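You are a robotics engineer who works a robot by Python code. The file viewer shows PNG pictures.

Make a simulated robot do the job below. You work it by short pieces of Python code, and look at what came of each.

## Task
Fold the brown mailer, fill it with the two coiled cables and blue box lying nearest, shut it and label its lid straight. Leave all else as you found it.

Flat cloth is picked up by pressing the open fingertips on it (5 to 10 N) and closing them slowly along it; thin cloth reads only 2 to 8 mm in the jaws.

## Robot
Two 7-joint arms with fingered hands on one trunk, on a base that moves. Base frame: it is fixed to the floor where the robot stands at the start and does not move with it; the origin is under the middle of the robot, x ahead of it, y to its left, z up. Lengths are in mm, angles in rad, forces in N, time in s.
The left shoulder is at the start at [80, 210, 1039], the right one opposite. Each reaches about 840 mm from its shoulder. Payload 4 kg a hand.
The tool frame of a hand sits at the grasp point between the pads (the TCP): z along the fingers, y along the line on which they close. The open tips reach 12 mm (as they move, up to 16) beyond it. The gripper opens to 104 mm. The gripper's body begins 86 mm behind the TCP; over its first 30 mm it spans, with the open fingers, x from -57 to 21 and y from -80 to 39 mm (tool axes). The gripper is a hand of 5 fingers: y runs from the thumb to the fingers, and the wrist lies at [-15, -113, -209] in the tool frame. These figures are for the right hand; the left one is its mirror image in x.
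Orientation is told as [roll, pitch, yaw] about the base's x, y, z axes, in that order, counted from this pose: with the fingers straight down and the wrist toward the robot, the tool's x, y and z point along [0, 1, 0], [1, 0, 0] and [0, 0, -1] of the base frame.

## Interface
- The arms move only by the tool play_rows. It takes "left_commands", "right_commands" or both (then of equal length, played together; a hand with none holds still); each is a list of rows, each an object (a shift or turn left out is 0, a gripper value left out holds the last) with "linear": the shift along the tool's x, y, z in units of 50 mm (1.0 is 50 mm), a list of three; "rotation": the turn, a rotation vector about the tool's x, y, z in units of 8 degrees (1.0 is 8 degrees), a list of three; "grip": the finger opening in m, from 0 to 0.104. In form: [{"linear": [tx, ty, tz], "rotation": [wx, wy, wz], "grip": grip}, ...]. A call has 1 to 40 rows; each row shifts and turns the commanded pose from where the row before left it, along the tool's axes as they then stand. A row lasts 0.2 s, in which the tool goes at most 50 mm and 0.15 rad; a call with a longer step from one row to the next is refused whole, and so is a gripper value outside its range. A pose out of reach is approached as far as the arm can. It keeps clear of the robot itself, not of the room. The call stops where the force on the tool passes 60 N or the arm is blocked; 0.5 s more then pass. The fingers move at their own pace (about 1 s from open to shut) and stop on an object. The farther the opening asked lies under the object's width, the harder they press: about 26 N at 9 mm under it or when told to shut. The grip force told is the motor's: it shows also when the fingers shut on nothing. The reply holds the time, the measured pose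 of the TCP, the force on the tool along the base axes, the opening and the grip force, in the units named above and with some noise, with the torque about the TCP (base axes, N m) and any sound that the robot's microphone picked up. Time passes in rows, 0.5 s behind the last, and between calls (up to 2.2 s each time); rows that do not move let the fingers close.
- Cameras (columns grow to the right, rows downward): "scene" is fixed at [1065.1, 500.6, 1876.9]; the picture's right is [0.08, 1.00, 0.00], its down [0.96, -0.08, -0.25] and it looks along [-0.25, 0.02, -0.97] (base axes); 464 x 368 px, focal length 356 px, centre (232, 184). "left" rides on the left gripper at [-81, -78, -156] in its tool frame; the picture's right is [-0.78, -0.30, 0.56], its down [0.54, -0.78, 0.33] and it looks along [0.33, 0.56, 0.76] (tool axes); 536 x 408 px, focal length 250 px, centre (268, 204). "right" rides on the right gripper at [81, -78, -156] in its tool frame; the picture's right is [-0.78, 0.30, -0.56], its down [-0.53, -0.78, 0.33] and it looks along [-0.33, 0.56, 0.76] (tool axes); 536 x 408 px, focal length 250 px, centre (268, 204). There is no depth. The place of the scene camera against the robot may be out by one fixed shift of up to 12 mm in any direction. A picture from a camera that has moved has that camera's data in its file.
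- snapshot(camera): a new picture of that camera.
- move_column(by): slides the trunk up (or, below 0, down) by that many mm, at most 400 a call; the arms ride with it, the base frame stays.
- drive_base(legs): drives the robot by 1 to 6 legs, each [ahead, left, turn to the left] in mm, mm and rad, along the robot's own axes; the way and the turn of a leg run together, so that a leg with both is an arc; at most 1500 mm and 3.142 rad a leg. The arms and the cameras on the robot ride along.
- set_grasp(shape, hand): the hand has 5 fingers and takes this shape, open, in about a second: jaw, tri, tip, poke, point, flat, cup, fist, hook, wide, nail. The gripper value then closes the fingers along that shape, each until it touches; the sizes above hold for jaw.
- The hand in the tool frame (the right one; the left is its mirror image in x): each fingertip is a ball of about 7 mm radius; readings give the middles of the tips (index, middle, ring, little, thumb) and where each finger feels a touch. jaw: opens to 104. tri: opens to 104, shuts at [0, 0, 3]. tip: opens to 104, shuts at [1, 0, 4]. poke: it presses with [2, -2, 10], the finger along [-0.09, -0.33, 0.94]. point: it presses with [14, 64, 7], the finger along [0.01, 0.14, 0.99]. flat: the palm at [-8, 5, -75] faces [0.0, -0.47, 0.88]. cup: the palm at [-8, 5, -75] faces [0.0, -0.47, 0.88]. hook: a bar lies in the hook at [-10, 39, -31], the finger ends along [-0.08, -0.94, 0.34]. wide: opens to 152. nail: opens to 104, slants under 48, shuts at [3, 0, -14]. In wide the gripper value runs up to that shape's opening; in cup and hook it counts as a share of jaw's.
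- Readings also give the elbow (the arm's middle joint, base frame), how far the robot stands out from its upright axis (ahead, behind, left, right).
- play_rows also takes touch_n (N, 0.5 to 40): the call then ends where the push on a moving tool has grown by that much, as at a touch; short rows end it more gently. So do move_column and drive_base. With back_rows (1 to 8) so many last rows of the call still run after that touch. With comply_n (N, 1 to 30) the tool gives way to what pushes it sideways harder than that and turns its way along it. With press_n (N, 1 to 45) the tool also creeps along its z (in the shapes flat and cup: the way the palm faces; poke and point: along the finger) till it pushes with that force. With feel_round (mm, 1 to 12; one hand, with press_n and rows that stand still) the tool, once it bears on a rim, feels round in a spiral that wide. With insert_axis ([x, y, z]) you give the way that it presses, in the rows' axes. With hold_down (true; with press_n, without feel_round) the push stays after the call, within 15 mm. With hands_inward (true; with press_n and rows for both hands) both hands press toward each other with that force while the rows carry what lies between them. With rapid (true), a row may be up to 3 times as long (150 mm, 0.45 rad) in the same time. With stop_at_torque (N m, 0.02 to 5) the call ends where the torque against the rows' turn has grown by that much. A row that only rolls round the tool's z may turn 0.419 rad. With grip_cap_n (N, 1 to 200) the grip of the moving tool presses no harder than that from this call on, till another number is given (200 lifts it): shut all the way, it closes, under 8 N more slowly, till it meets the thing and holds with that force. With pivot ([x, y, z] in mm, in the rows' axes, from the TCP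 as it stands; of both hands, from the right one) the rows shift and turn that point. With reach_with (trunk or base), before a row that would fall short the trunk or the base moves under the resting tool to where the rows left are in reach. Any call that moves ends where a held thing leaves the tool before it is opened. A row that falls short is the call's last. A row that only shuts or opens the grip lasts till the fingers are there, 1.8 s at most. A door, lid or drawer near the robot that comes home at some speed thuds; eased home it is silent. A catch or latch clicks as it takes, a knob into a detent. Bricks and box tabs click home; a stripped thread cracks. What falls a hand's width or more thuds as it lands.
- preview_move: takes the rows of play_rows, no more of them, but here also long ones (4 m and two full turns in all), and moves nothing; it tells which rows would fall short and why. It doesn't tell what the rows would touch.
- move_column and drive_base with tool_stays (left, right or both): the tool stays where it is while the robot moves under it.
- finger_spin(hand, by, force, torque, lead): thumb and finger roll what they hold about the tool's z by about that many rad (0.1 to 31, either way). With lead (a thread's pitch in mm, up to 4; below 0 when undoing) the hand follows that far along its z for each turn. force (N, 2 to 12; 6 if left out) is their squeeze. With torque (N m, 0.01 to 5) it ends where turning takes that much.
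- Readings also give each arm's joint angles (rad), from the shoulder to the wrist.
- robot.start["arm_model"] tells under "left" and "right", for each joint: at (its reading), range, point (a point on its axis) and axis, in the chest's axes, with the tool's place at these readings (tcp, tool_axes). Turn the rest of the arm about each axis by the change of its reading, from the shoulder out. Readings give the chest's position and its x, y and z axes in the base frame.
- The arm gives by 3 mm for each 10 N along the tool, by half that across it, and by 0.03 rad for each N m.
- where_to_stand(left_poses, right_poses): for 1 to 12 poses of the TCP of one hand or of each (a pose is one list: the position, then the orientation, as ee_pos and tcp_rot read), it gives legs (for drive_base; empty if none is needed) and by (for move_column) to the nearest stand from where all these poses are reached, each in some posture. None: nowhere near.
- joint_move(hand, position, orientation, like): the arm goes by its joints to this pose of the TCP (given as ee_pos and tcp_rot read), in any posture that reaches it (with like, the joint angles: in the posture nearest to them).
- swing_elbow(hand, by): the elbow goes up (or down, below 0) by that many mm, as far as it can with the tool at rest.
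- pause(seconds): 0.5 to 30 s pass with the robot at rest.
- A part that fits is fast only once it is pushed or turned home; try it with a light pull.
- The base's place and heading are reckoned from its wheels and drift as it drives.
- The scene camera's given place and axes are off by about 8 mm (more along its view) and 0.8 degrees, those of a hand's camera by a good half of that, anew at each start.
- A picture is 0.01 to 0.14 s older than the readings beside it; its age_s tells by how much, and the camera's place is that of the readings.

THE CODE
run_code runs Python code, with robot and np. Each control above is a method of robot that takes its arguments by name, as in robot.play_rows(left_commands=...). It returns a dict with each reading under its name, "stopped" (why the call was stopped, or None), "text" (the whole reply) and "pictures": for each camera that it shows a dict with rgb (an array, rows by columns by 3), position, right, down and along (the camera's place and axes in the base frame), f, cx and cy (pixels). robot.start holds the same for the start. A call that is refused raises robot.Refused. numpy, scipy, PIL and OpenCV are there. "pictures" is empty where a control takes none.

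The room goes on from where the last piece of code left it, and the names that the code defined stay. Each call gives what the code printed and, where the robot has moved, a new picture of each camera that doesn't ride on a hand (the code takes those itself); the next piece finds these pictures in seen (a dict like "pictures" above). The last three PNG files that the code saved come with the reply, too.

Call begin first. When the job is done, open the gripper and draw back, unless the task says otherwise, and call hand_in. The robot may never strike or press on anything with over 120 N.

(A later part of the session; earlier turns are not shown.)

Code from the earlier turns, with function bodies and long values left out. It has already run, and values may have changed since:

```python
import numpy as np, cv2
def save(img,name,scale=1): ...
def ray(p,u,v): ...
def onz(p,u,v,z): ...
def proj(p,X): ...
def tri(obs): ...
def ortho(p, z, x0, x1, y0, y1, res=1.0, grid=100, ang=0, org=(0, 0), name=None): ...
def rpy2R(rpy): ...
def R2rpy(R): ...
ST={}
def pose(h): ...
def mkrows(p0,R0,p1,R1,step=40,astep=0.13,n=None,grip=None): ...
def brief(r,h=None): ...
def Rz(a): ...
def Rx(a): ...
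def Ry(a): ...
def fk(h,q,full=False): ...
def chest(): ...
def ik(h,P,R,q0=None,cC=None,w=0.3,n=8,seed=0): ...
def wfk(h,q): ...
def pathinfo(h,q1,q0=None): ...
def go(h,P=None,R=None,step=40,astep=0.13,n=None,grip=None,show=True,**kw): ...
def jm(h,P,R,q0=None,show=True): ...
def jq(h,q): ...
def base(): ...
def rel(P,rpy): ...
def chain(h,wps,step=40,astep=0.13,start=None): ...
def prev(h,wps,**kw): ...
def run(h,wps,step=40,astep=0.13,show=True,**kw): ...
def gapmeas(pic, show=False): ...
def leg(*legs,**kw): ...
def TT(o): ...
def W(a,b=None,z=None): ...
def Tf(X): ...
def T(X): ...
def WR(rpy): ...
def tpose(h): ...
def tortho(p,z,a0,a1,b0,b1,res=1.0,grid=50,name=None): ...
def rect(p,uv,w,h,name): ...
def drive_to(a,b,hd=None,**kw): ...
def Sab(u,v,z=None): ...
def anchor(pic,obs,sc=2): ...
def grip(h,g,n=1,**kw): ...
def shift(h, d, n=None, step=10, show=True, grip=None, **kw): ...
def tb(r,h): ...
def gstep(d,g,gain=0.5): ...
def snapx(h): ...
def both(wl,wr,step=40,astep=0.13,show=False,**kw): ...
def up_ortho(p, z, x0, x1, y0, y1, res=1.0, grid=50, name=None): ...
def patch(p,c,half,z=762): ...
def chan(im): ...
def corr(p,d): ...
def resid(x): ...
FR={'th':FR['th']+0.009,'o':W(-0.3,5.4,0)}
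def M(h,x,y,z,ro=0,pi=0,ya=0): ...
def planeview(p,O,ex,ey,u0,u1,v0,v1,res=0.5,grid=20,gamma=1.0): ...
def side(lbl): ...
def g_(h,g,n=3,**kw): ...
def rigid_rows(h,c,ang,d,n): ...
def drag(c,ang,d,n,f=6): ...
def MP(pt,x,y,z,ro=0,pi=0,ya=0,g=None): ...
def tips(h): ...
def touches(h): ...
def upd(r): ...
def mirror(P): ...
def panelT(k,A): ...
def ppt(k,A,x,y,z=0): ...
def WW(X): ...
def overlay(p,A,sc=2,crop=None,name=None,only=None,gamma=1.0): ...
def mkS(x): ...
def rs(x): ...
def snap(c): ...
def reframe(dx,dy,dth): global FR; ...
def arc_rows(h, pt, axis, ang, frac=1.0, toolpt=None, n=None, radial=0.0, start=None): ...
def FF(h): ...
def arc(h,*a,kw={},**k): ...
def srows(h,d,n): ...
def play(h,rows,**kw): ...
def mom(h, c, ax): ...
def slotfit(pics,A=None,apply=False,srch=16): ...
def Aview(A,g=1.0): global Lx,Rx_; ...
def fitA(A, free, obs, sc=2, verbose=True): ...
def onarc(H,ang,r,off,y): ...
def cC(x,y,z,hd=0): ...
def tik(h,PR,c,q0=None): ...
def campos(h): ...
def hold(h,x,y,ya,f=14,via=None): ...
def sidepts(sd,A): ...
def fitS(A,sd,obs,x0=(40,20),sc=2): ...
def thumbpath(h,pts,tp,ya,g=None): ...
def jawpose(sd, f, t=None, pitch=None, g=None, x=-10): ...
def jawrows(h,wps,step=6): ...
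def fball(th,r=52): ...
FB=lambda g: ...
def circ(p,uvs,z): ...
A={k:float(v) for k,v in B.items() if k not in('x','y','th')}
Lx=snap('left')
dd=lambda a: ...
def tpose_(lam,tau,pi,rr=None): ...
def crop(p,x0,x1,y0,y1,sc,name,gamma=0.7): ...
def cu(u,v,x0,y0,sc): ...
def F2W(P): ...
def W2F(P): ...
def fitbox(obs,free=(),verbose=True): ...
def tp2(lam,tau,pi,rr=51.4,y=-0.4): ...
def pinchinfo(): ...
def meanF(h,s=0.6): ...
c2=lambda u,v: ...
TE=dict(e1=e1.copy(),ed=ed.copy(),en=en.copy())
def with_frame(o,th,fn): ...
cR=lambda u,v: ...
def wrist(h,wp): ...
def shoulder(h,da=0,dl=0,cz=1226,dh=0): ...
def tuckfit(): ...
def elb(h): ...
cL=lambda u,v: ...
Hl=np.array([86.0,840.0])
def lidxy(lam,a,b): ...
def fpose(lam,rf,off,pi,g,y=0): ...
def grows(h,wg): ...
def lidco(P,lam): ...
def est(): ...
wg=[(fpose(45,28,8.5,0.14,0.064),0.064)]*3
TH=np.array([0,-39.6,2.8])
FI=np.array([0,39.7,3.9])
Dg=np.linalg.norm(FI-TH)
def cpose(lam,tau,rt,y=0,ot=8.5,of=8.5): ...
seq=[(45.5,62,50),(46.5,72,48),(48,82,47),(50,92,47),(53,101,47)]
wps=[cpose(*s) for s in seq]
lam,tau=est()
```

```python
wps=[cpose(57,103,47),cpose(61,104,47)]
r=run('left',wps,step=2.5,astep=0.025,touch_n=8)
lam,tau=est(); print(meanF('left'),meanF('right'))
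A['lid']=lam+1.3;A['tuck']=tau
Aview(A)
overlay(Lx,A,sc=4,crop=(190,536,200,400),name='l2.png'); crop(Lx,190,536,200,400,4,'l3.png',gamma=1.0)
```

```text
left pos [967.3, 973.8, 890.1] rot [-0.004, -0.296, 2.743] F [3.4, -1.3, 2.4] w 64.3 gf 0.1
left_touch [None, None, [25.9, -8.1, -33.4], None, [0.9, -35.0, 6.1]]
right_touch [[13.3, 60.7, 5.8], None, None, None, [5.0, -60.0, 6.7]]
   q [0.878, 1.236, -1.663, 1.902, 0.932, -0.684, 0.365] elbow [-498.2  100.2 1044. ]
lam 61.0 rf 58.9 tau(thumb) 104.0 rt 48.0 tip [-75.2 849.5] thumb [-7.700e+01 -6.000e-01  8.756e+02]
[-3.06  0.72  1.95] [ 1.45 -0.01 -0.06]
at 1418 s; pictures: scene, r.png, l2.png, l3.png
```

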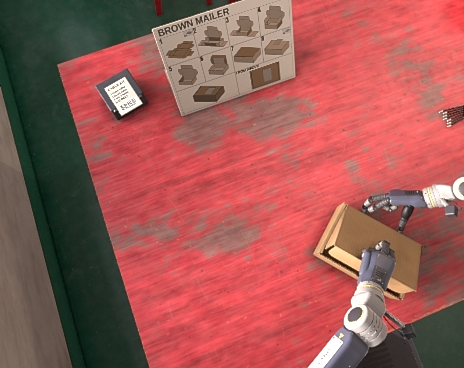

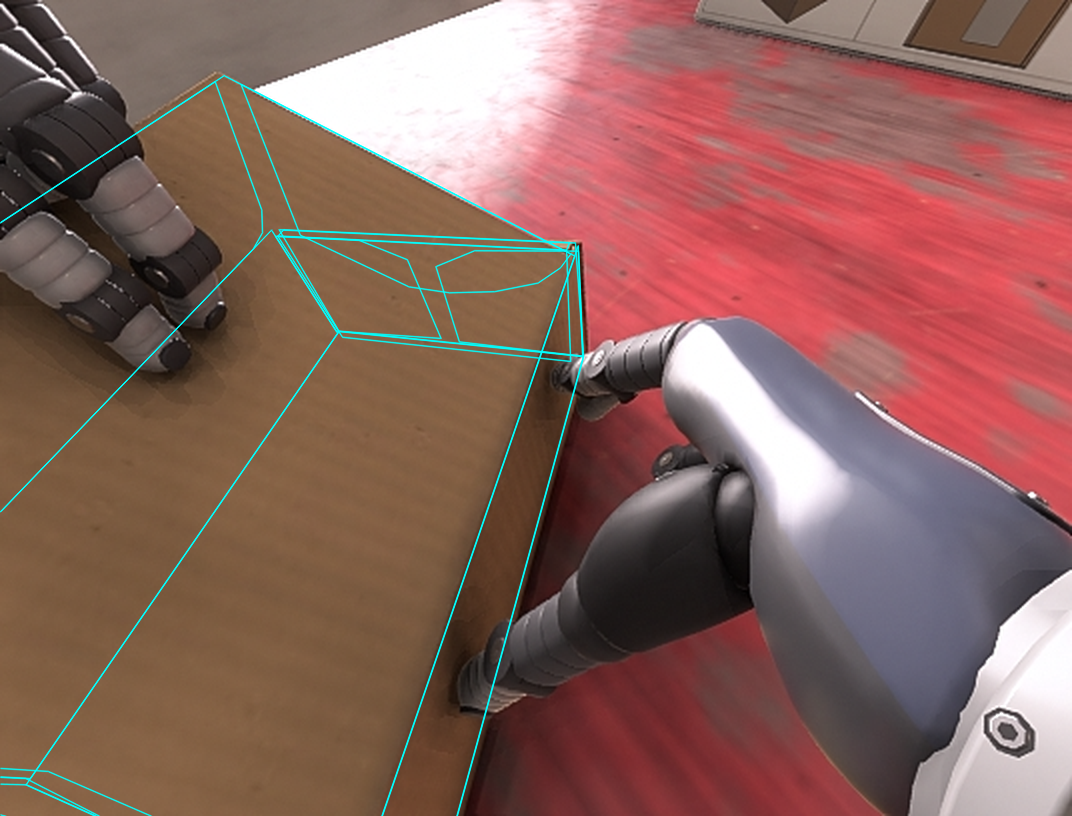

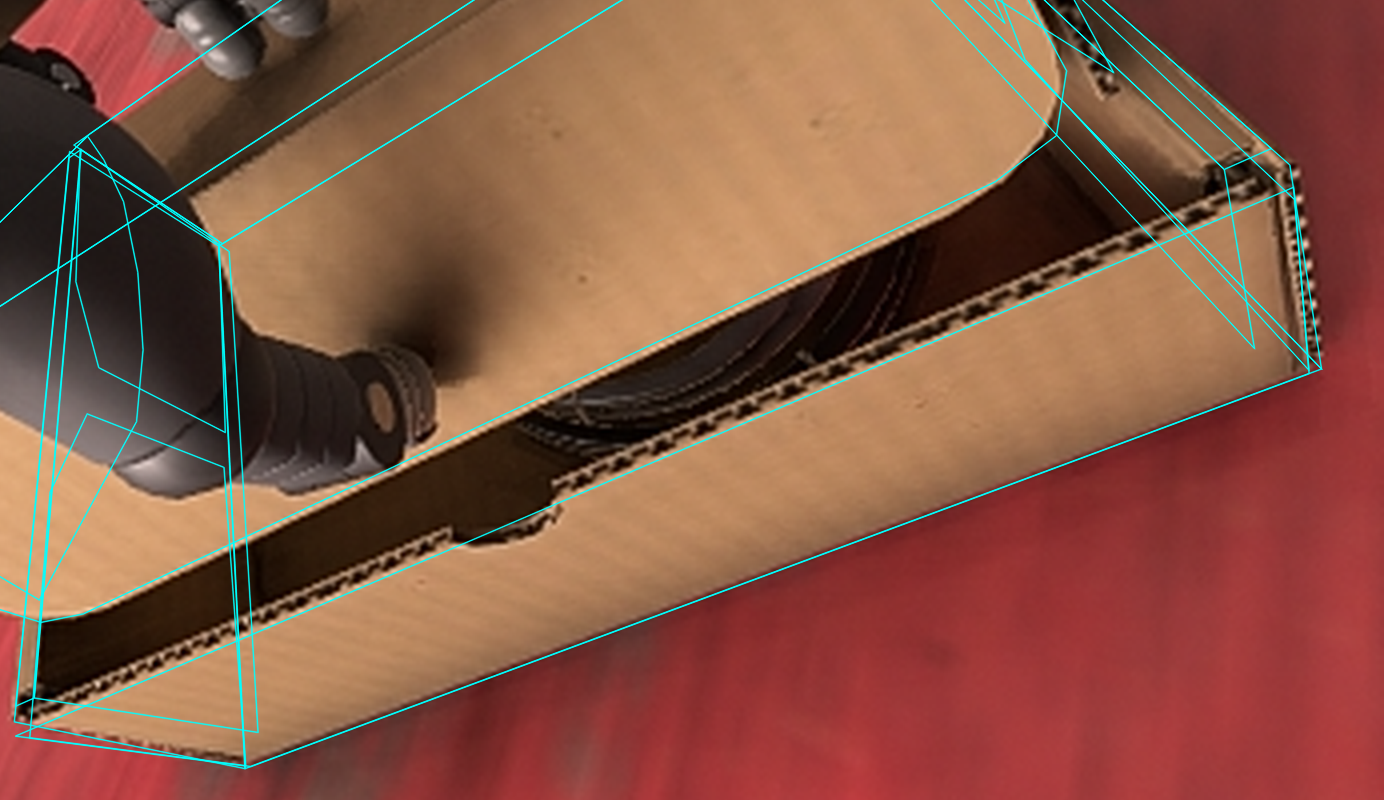

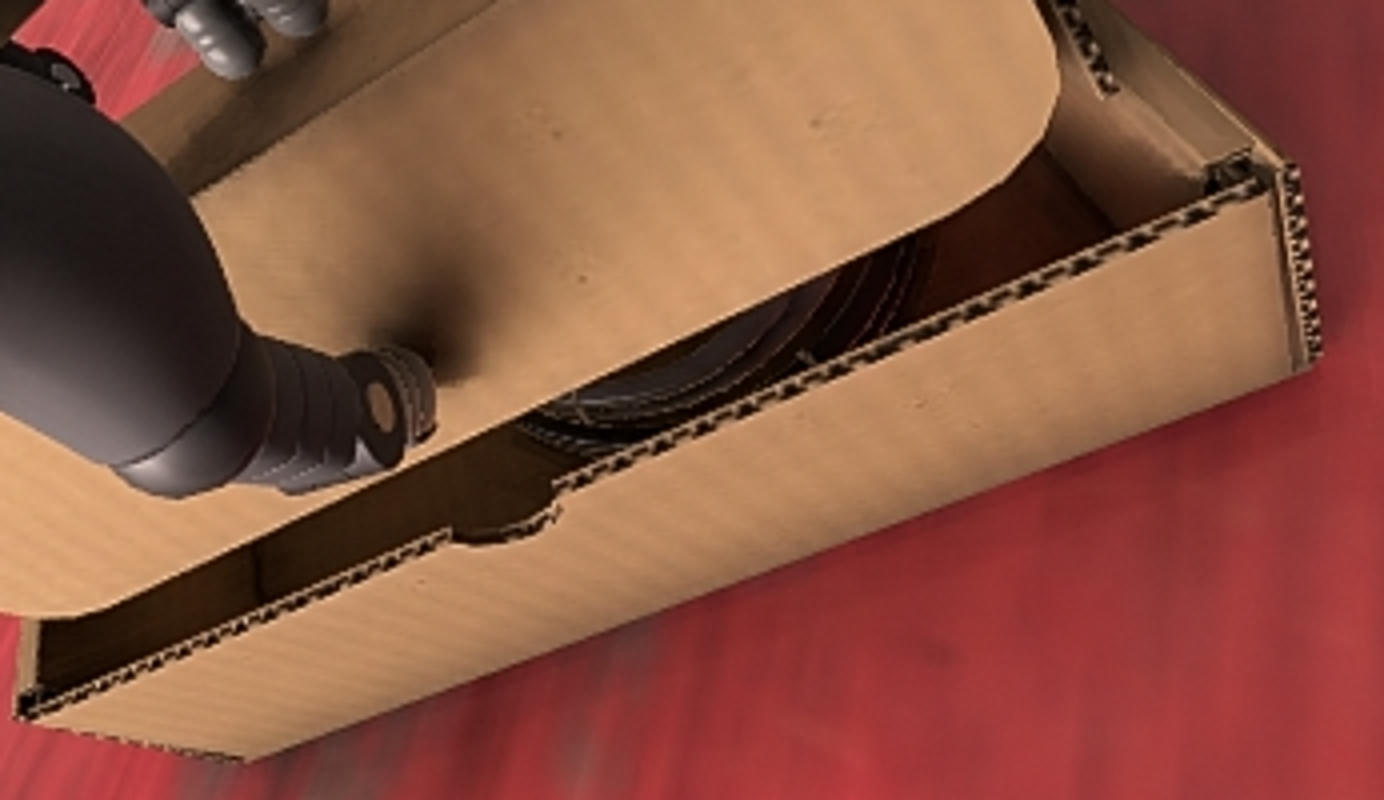

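```python
wps=[cpose(64,103.5,47),cpose(68,102,47)]
r=run('left',wps,step=2,astep=0.025,touch_n=6)
lam,tau=est(); print(meanF('left'),meanF('right'))
A['lid']=lam+1.3;A['tuck']=tau
Aview(A)
crop(Lx,150,536,180,400,3,'l3.png',gamma=1.0)
```

```text
left pos [972.8, 969.6, 873.7] rot [0.0, -0.419, 2.746] F [1.7, -0.4, 2.1] w 64.2 gf 0.2
left_touch [None, None, [25.9, -7.4, -34.1], None, [0.5, -33.7, 5.9]]
right_touch [[14.0, 59.7, 6.1], None, None, None, [5.1, -59.1, 6.9]]
   q [1.009, 1.101, -1.751, 1.927, 0.801, -0.534, 0.307] elbow [-532.3   77.4 1008. ]
lam 68.7 rf 57.9 tau(thumb) 102.2 rt 47.3 tip [-77.3 828.3] thumb [-81.6   1.  854.7]
[-2.49 -0.37  0.75] [ 1.44  0.38 -0.48]
at 1422 s; pictures: scene, l.png, r.png, l3.png
```

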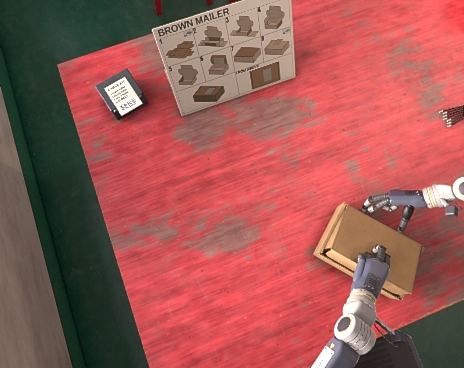

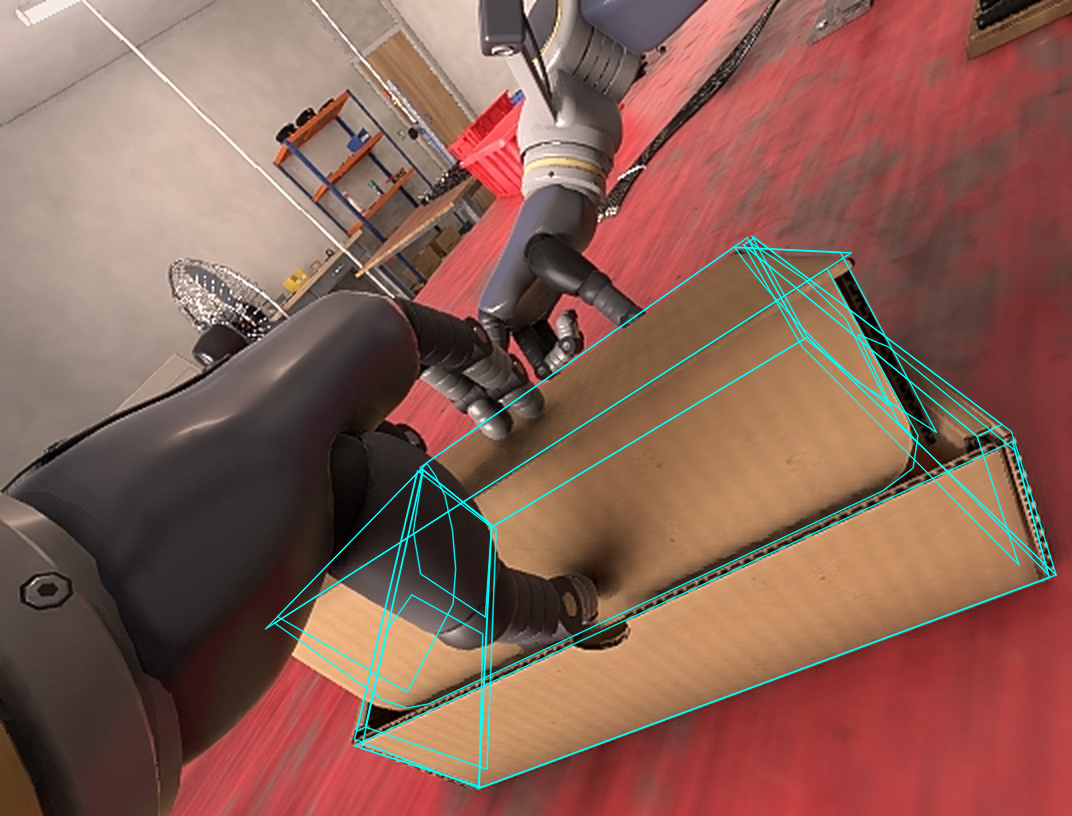

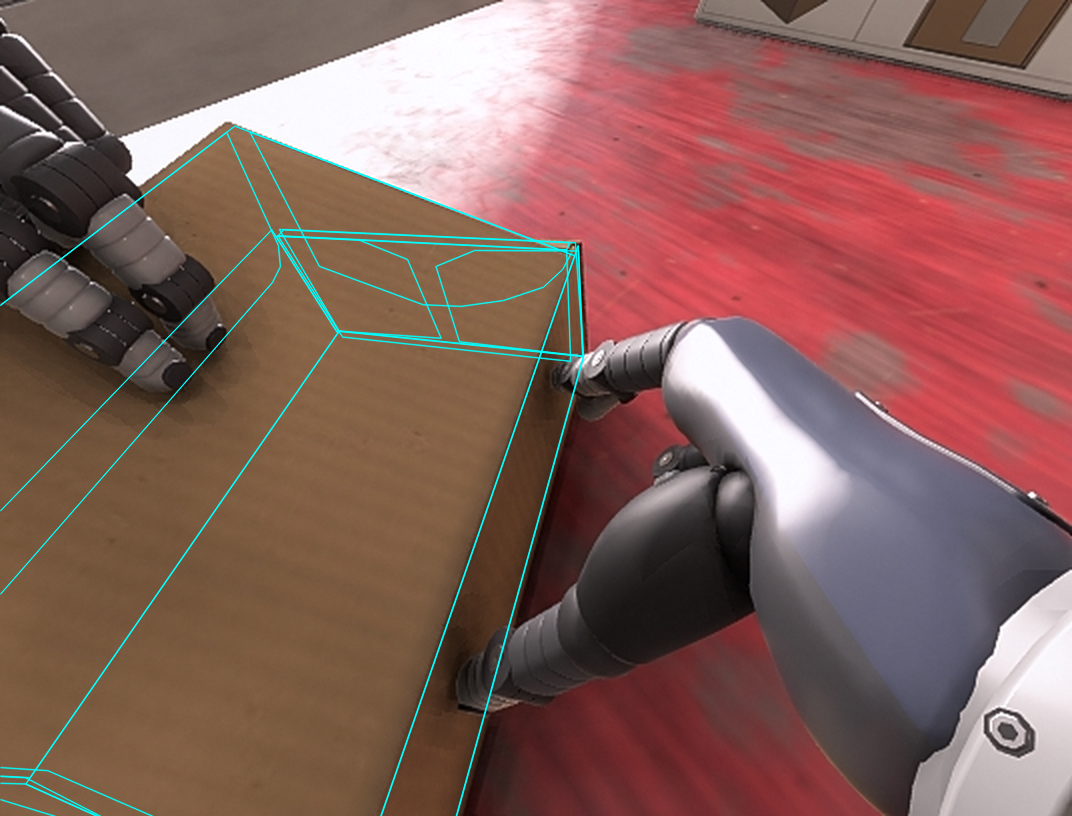

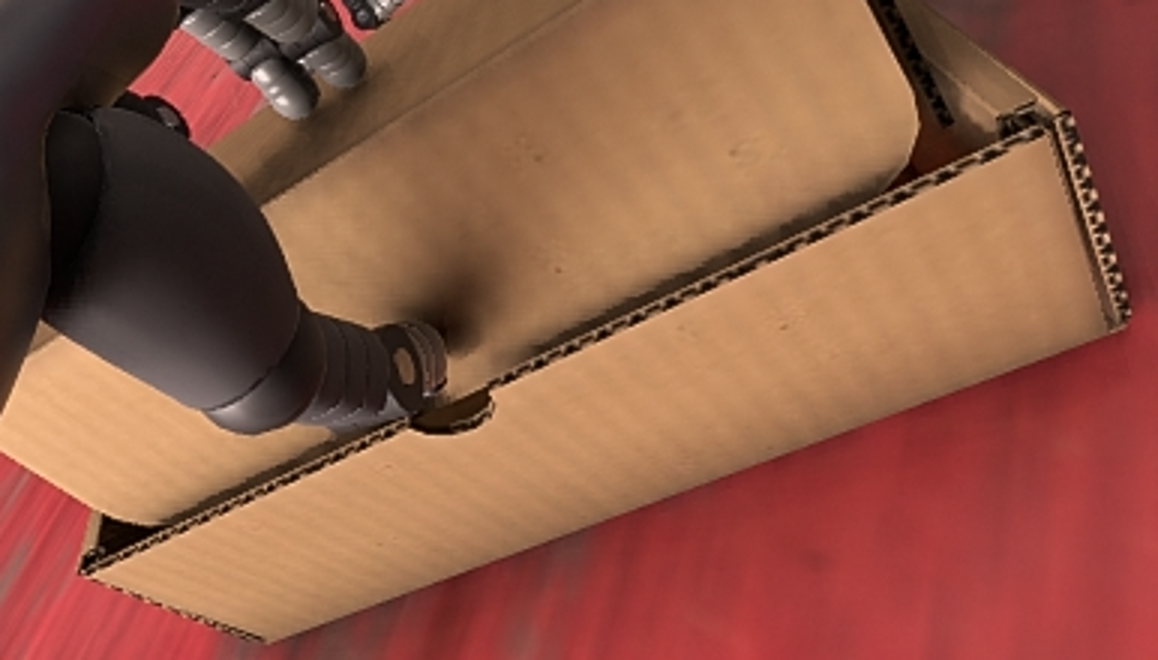

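```python
g=0.0648
wps=[fpose(l,58,8.5,pi,g) for l,pi in [(70.5,-0.36),(72.5,-0.27),(75,-0.17),(80,-0.07),(85,0.0)]]
r=run('left',wps,step=2.5,astep=0.03,touch_n=10)
lam,tau=est(); print(meanF('left'),meanF('right'))
A['lid']=lam+1.3;A['tuck']=93
Aview(A)
crop(Lx,150,536,100,400,3,'l3.png',gamma=1.0)
```

```text
left pos [982.5, 965.8, 863.0] rot [0.002, -0.006, 2.739] F [-0.6, 1.0, 1.9] w 63.7 gf 0.0
left_touch [None, [10.8, 37.7, 12.0], None, None, None]
   q [0.733, 1.368, -1.672, 1.801, 1.136, -0.895, 0.349] elbow [-459.1  115.4 1084.1]
lam 84.4 rf 57.1 tau(thumb) 19.0 rt 20.8 tip [-146.3  839.3] thumb [-96.7   1.  859.9]
[0.08 0.26 2.06] [-0.11 -0.36 -0.06]
at 1428 s; pictures: scene, l.png, r.png, l3.png
```

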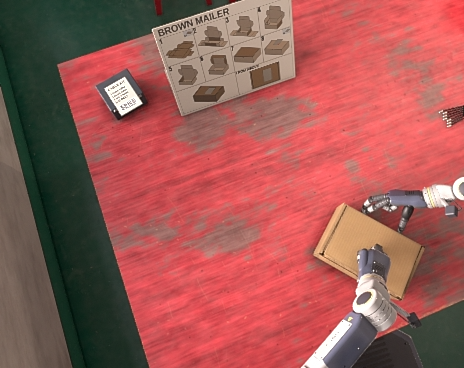

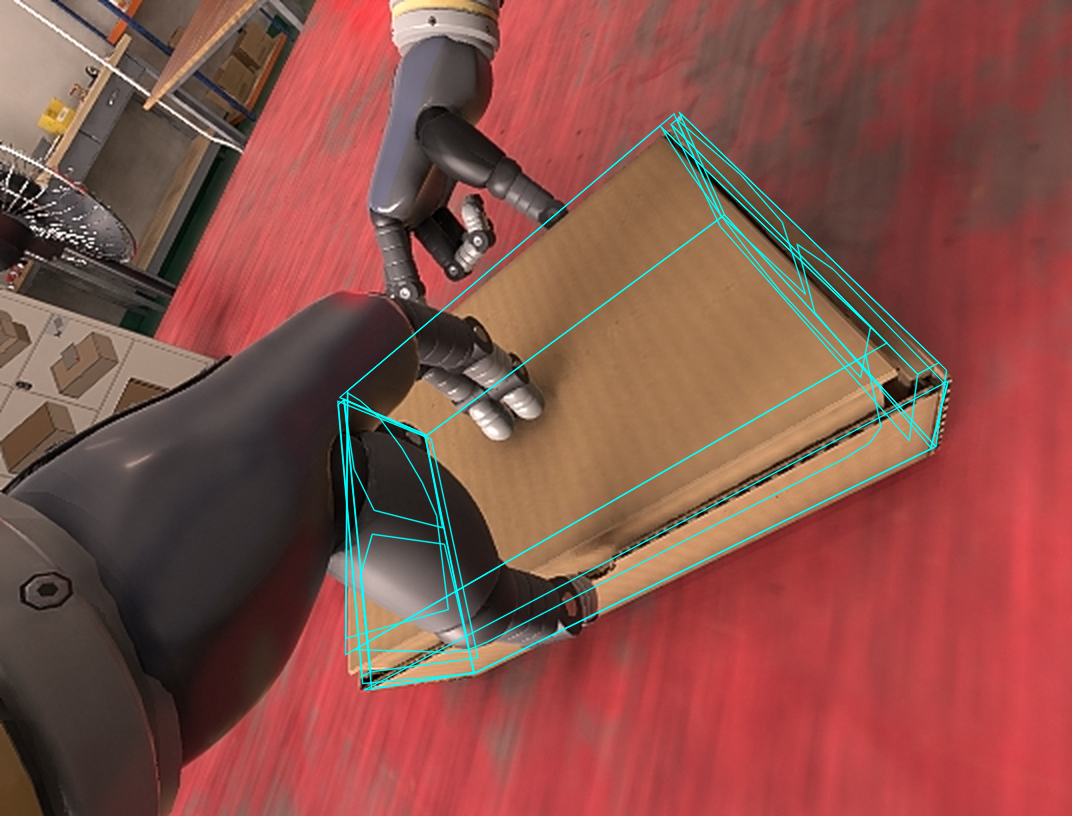

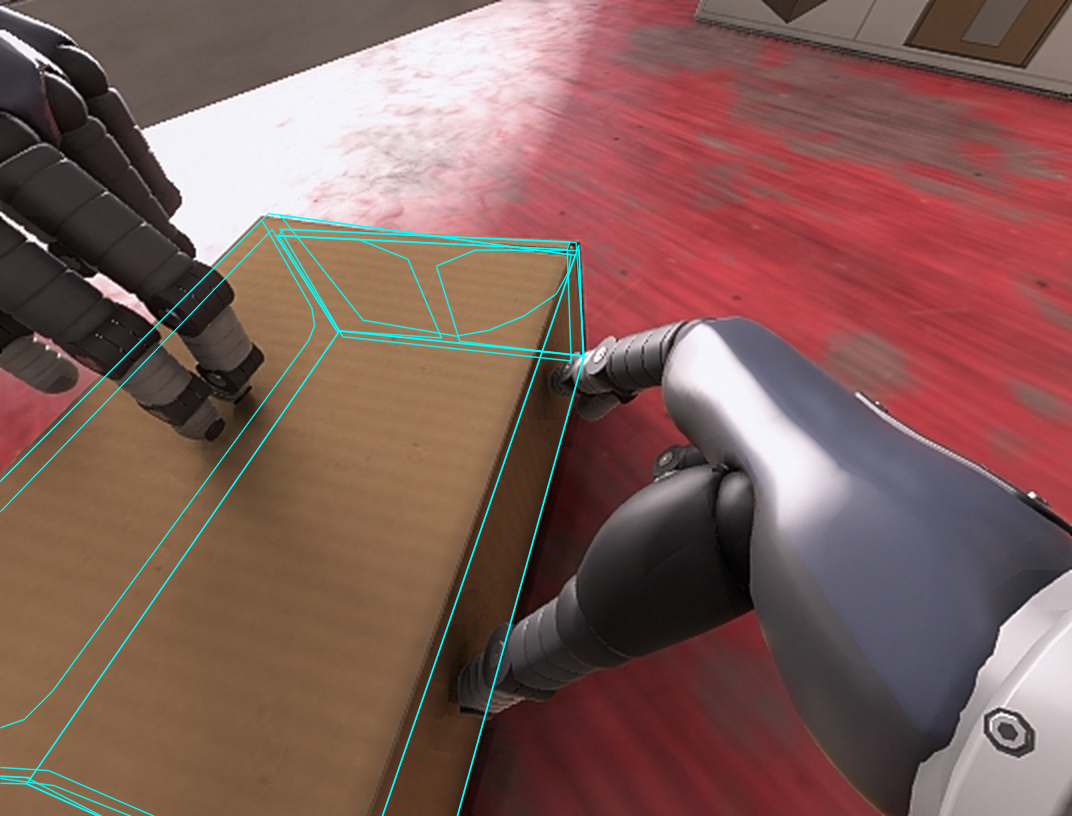

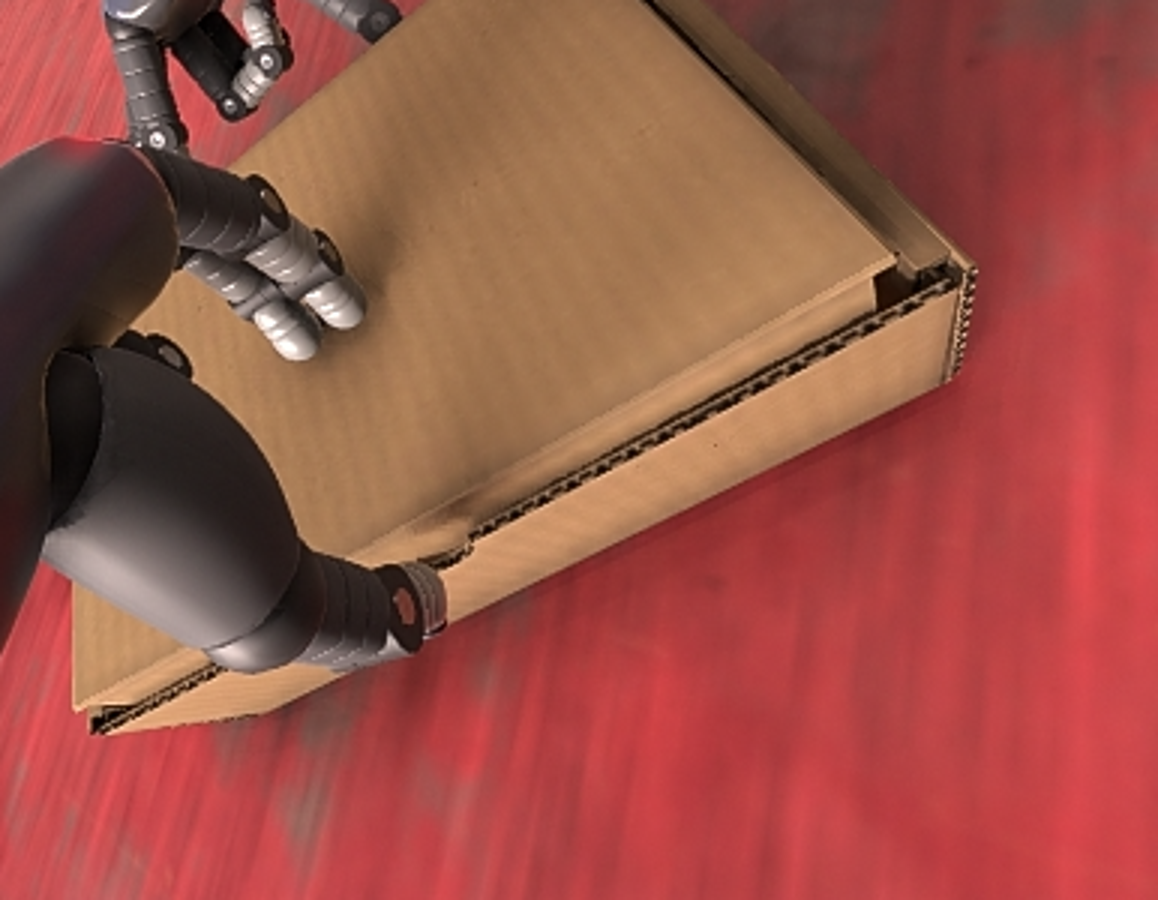

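```python
wps=[fpose(l,57,8.5,pi,g) for l,pi in [(88,0.05),(91,0.1),(94,0.12)]]
r=run('left',wps,step=1.2,astep=0.03,touch_n=6)
print([l for l in r['text'].split('\n') if 'sound' in l.lower() or 'click' in l.lower() or 'stop' in l.lower()])
lam,tau=est(); print(meanF('left'),meanF('right'),tips('left').round(1))
A['lid']=lam+1.3;A['tuck']=90
Aview(A)
crop(Lx,150,536,40,400,3,'l3.png',gamma=1.0)
```

```text
left pos [985.3, 963.8, 854.1] rot [0.0, 0.107, 2.748] F [-0.2, 0.5, 1.8] w 64.2 gf 0.0
STOPPED stopped in row 12 (left hand): the force on the tool changed by as much as was asked; the commanded pose now lies on the row's line, as far along as the tool got
left_touch [[-12.8, 41.6, 10.4], [12.6, 38.2, 12.6], None, None, None]
   q [0.654, 1.428, -1.676, 1.737, 1.229, -0.979, 0.354] elbow [-436.6  116.6 1098.1]
["stopped in row 12 (left hand): the force on the tool changed by as much as was asked; the commanded pose now lies on the row's line, as far along as the tool got"]
lam 91.4 rf 54.3 tau(thumb) -25.0 rt 30.2 tip [-142.9  864.9] thumb [-100.1    1.4  855.5]
[-0.03  0.24  2.72] [ 0.46 -0.07  0.19] [[ -22.3   -7.5  845.6]
 [ -21.7   10.5  845.7]
 [ -61.2   26.4  909.4]
 [ -63.4   36.8  916.9]
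 [-100.8    1.8  856.2]]
at 1432 s; pictures: scene, l.png, r.png, l3.png
```

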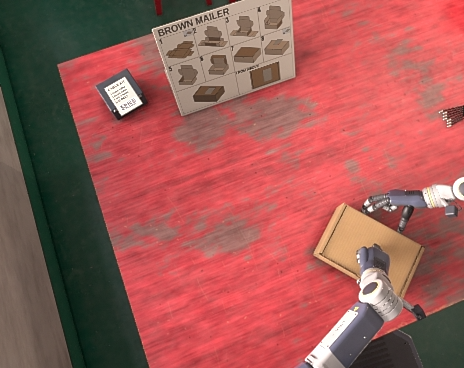

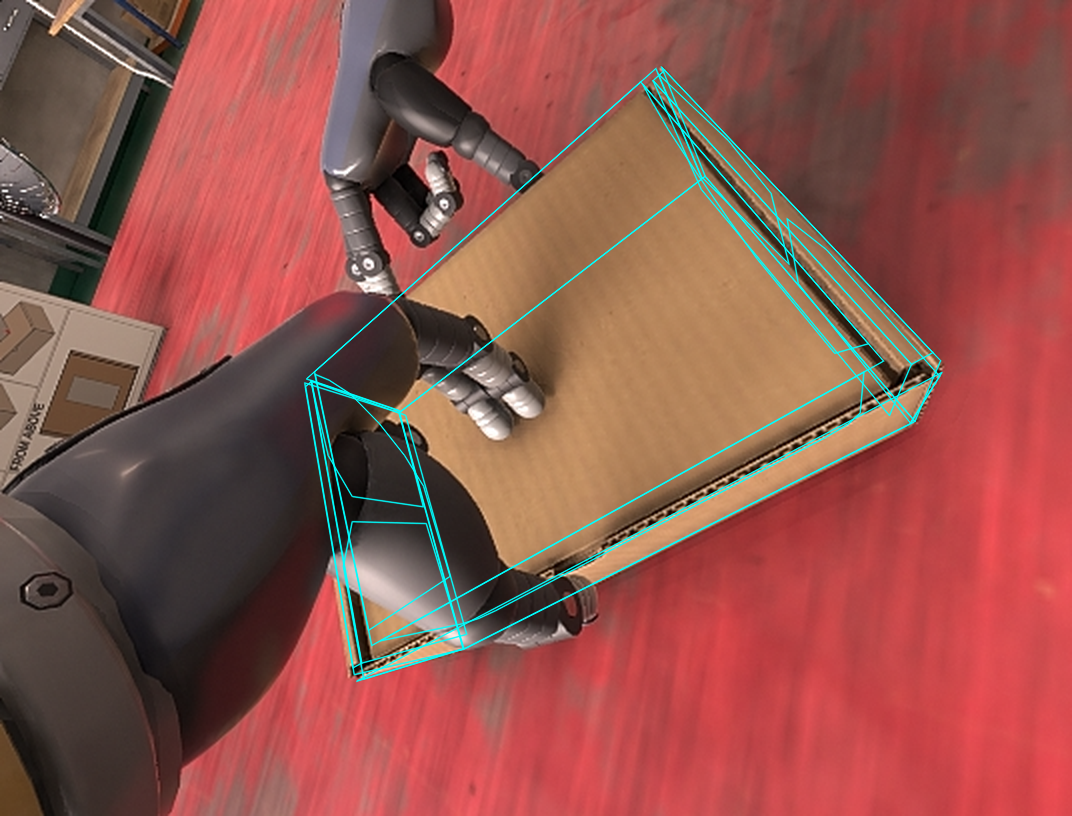

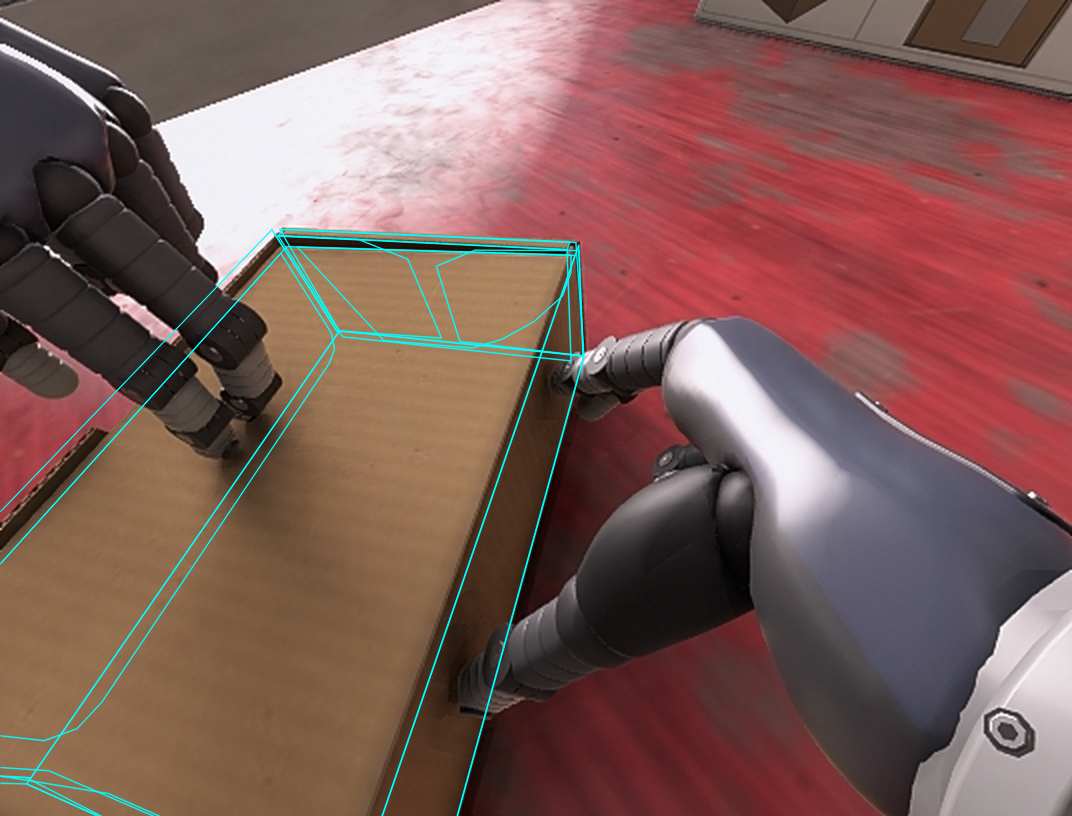

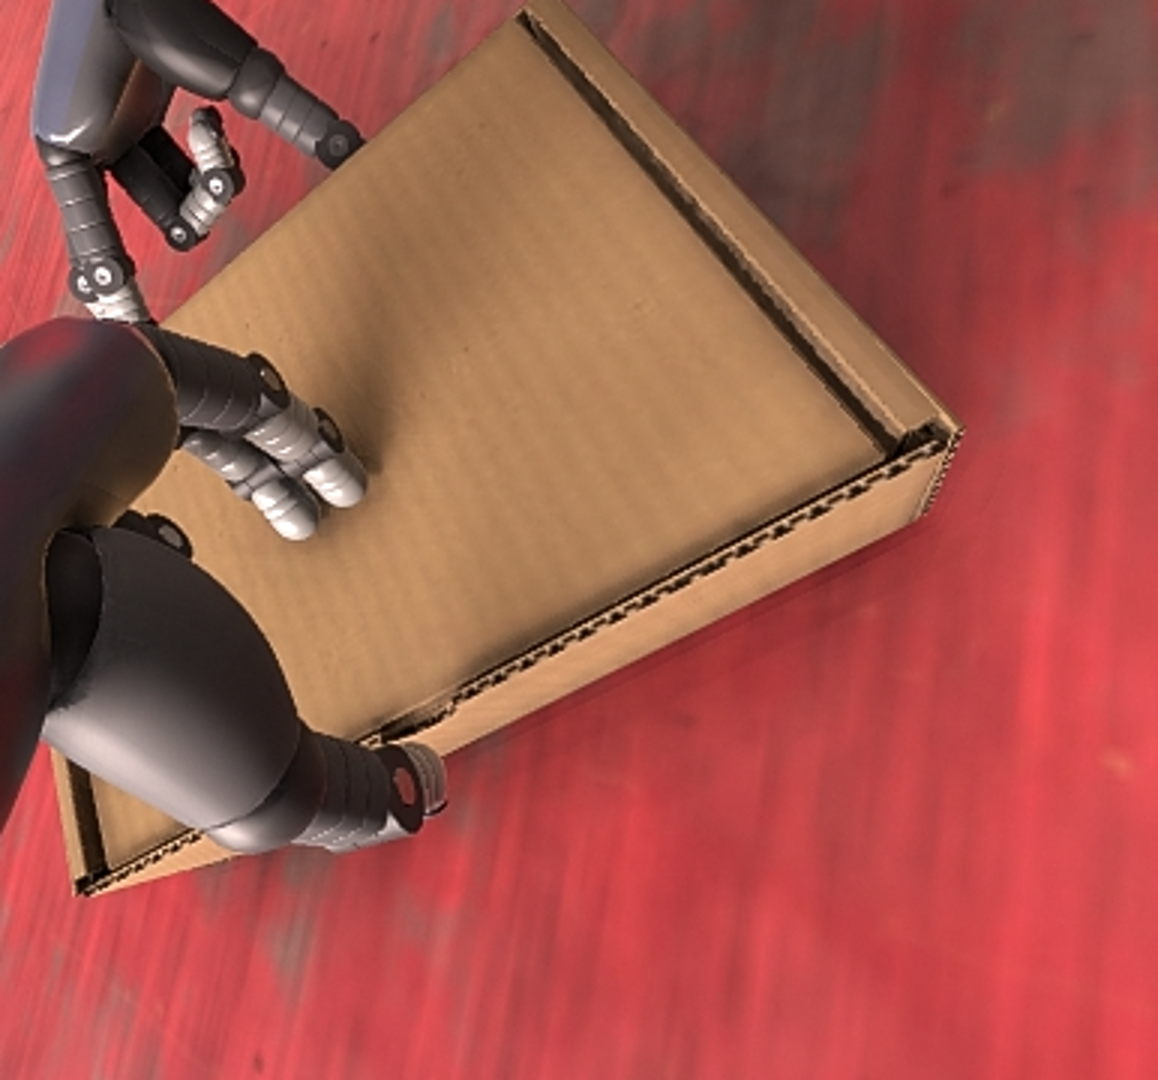

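```python
for dz in (4,4,8):
    shift('left',[0,0,dz],step=2,show=False); print(tips('left')[0].round(1),touches('left'),meanF('left'))
r=shift('left',[0,0,40],step=8)
r=robot.pause(seconds=5); upd(r)
A['lid']=91.3
Aview(A)
crop(Lx,150,536,40,400,3,'l3.png',gamma=1.0)
```

```text
[-21.1  -8.  848.1] None [ 0.05 -0.47  0.05]
[-21.6  -8.7 852.5] None [ 0.22 -0.3  -0.28]
[-21.3  -9.2 861. ] None [ 0.2  -0.21 -0.41]
left T [-59.7   0.  908.6] [0.003 0.118 0.005] F [-0.2 -0.1 -0.5] w 64.5 gf 0.2 touch None
at 1443 s; pictures: scene, l.png, r.png, l3.png
```

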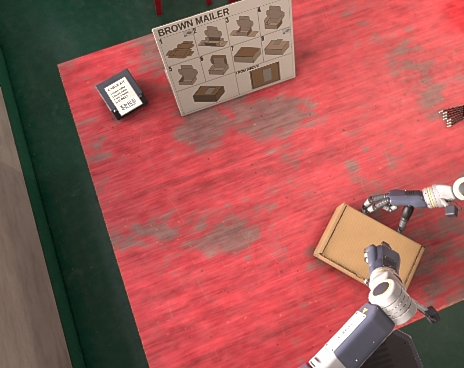

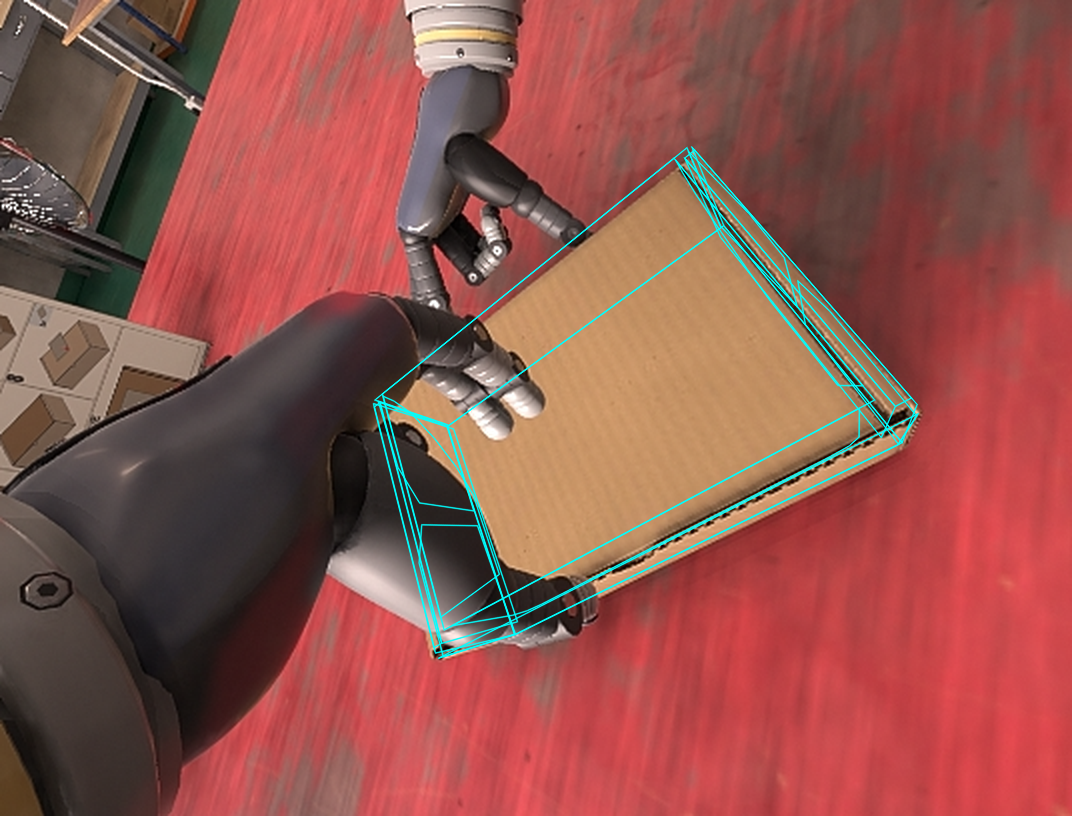

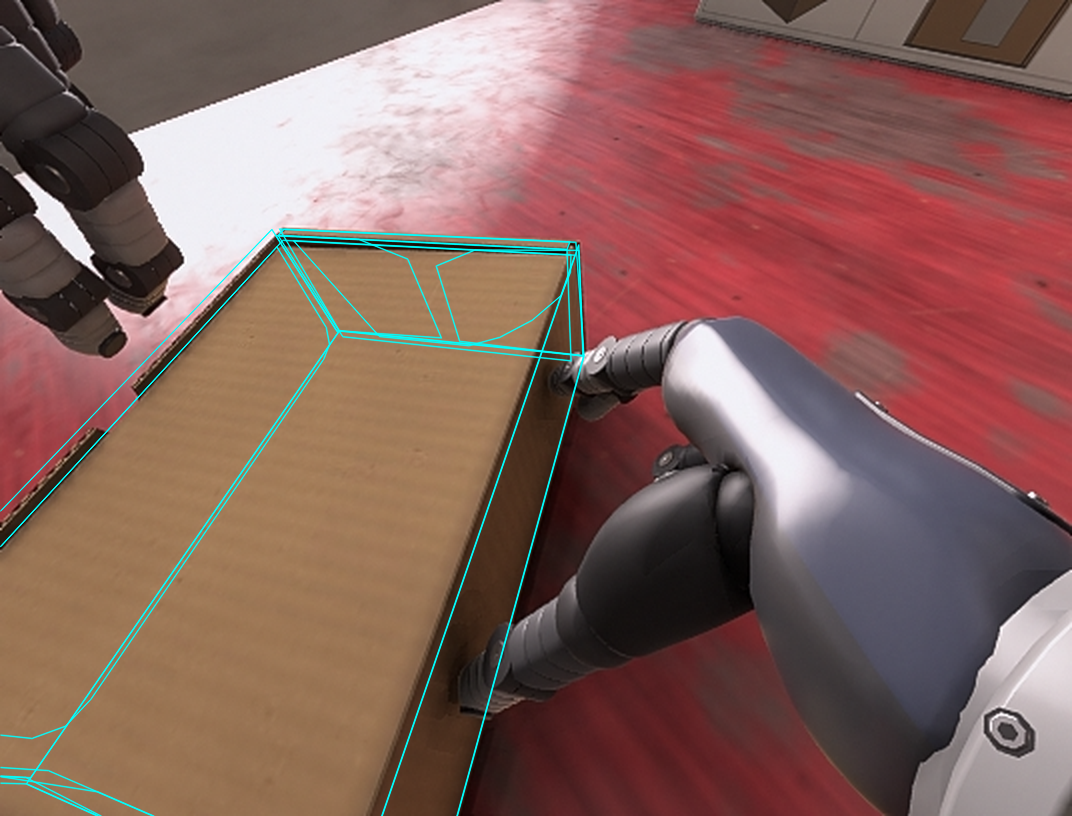

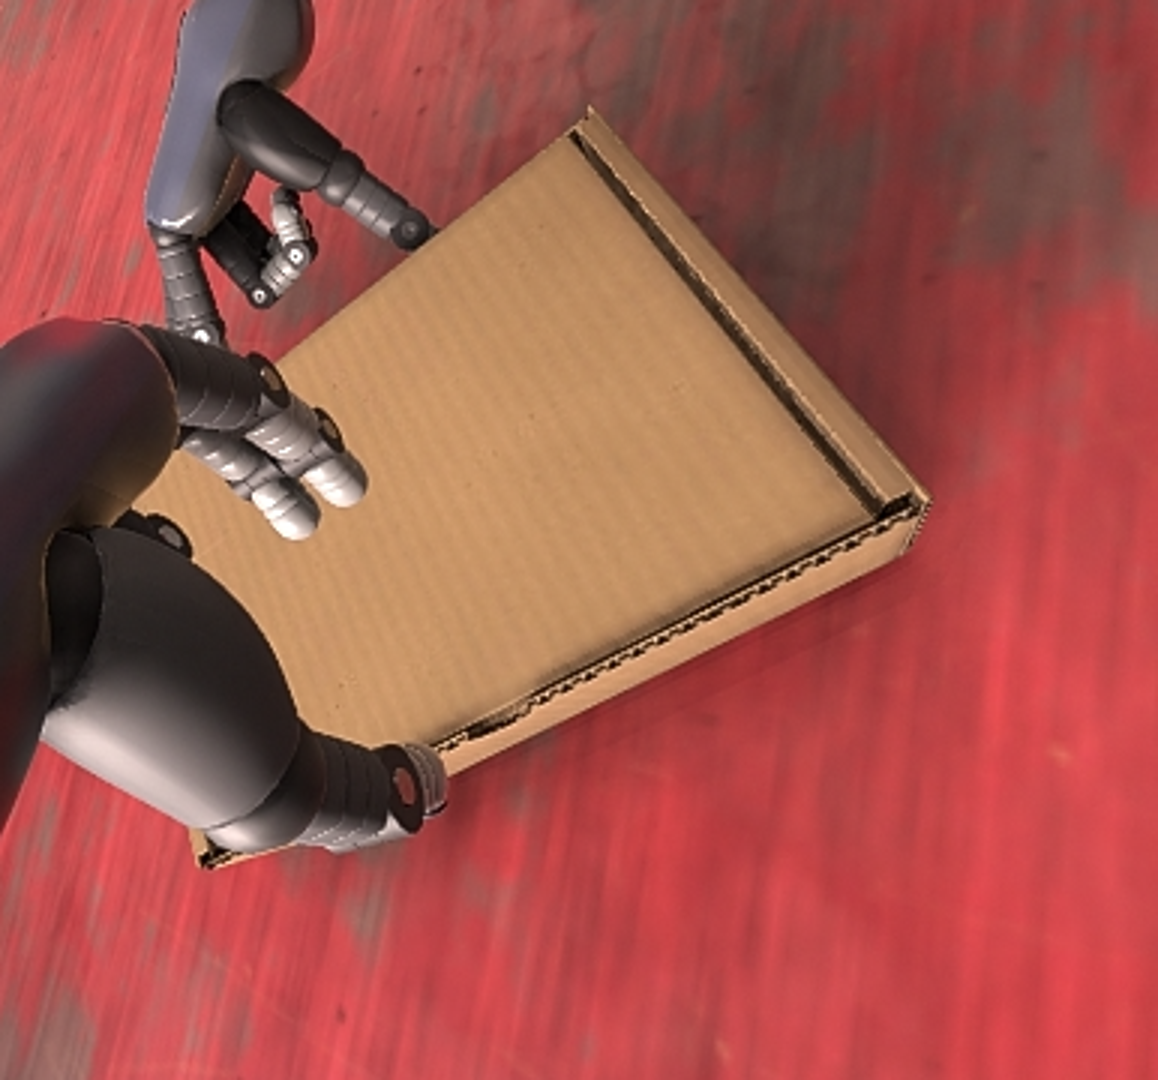

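```python
r=run('right',[M('right',125,-5,816,0.75,0,1.5),M('right',150,-30,900,0.75,0,1.5),M('right',140,-230,980,0.9,0,1.1)],step=25,show=False)
print(elb('right'))
g_('left',0.104,n=3)
r=run('left',[M('left',0,0,870,0,0,0)],step=20,show=False)
r=run('left',[M('left',0,0,838,0,0,0)],step=2.5,touch_n=4)
print(tips('left').round(1),touches('left'),meanF('left'))
ang=(np.arctan2(TE['en'][1],TE['en'][0])-FR['th']+np.pi)%(2*np.pi)-np.pi; print(ang, (FR['o']-TE['e1'])@TE['en'])
Aview(A)
```

```text
(-178, 935)
left pos [930.8, 989.1, 851.1] rot [0.001, -0.002, 2.744] F [-0.8, 0.0, 0.1] w 95.7 gf 0.1
STOPPED stopped in row 10 (left hand): the force on the tool changed by as much as was asked; the commanded pose now lies on the row's line, as far along as the tool got
   q [0.541, 1.374, -1.648, 1.6, 1.159, -0.878, 0.349] elbow [-398.5  112.5 1079.7]
[[ 59.7 -10.4 848.2]
 [ 59.3   7.  846.9]
 [ -6.8  24.2 905.5]
 [ -9.9  34.6 912.7]
 [-58.9  -1.5 851.1]] None [-0.19  0.06  0.32]
0.8934977364243446 235.71097875033095
at 1457 s; pictures: scene, l.png, r.png
```

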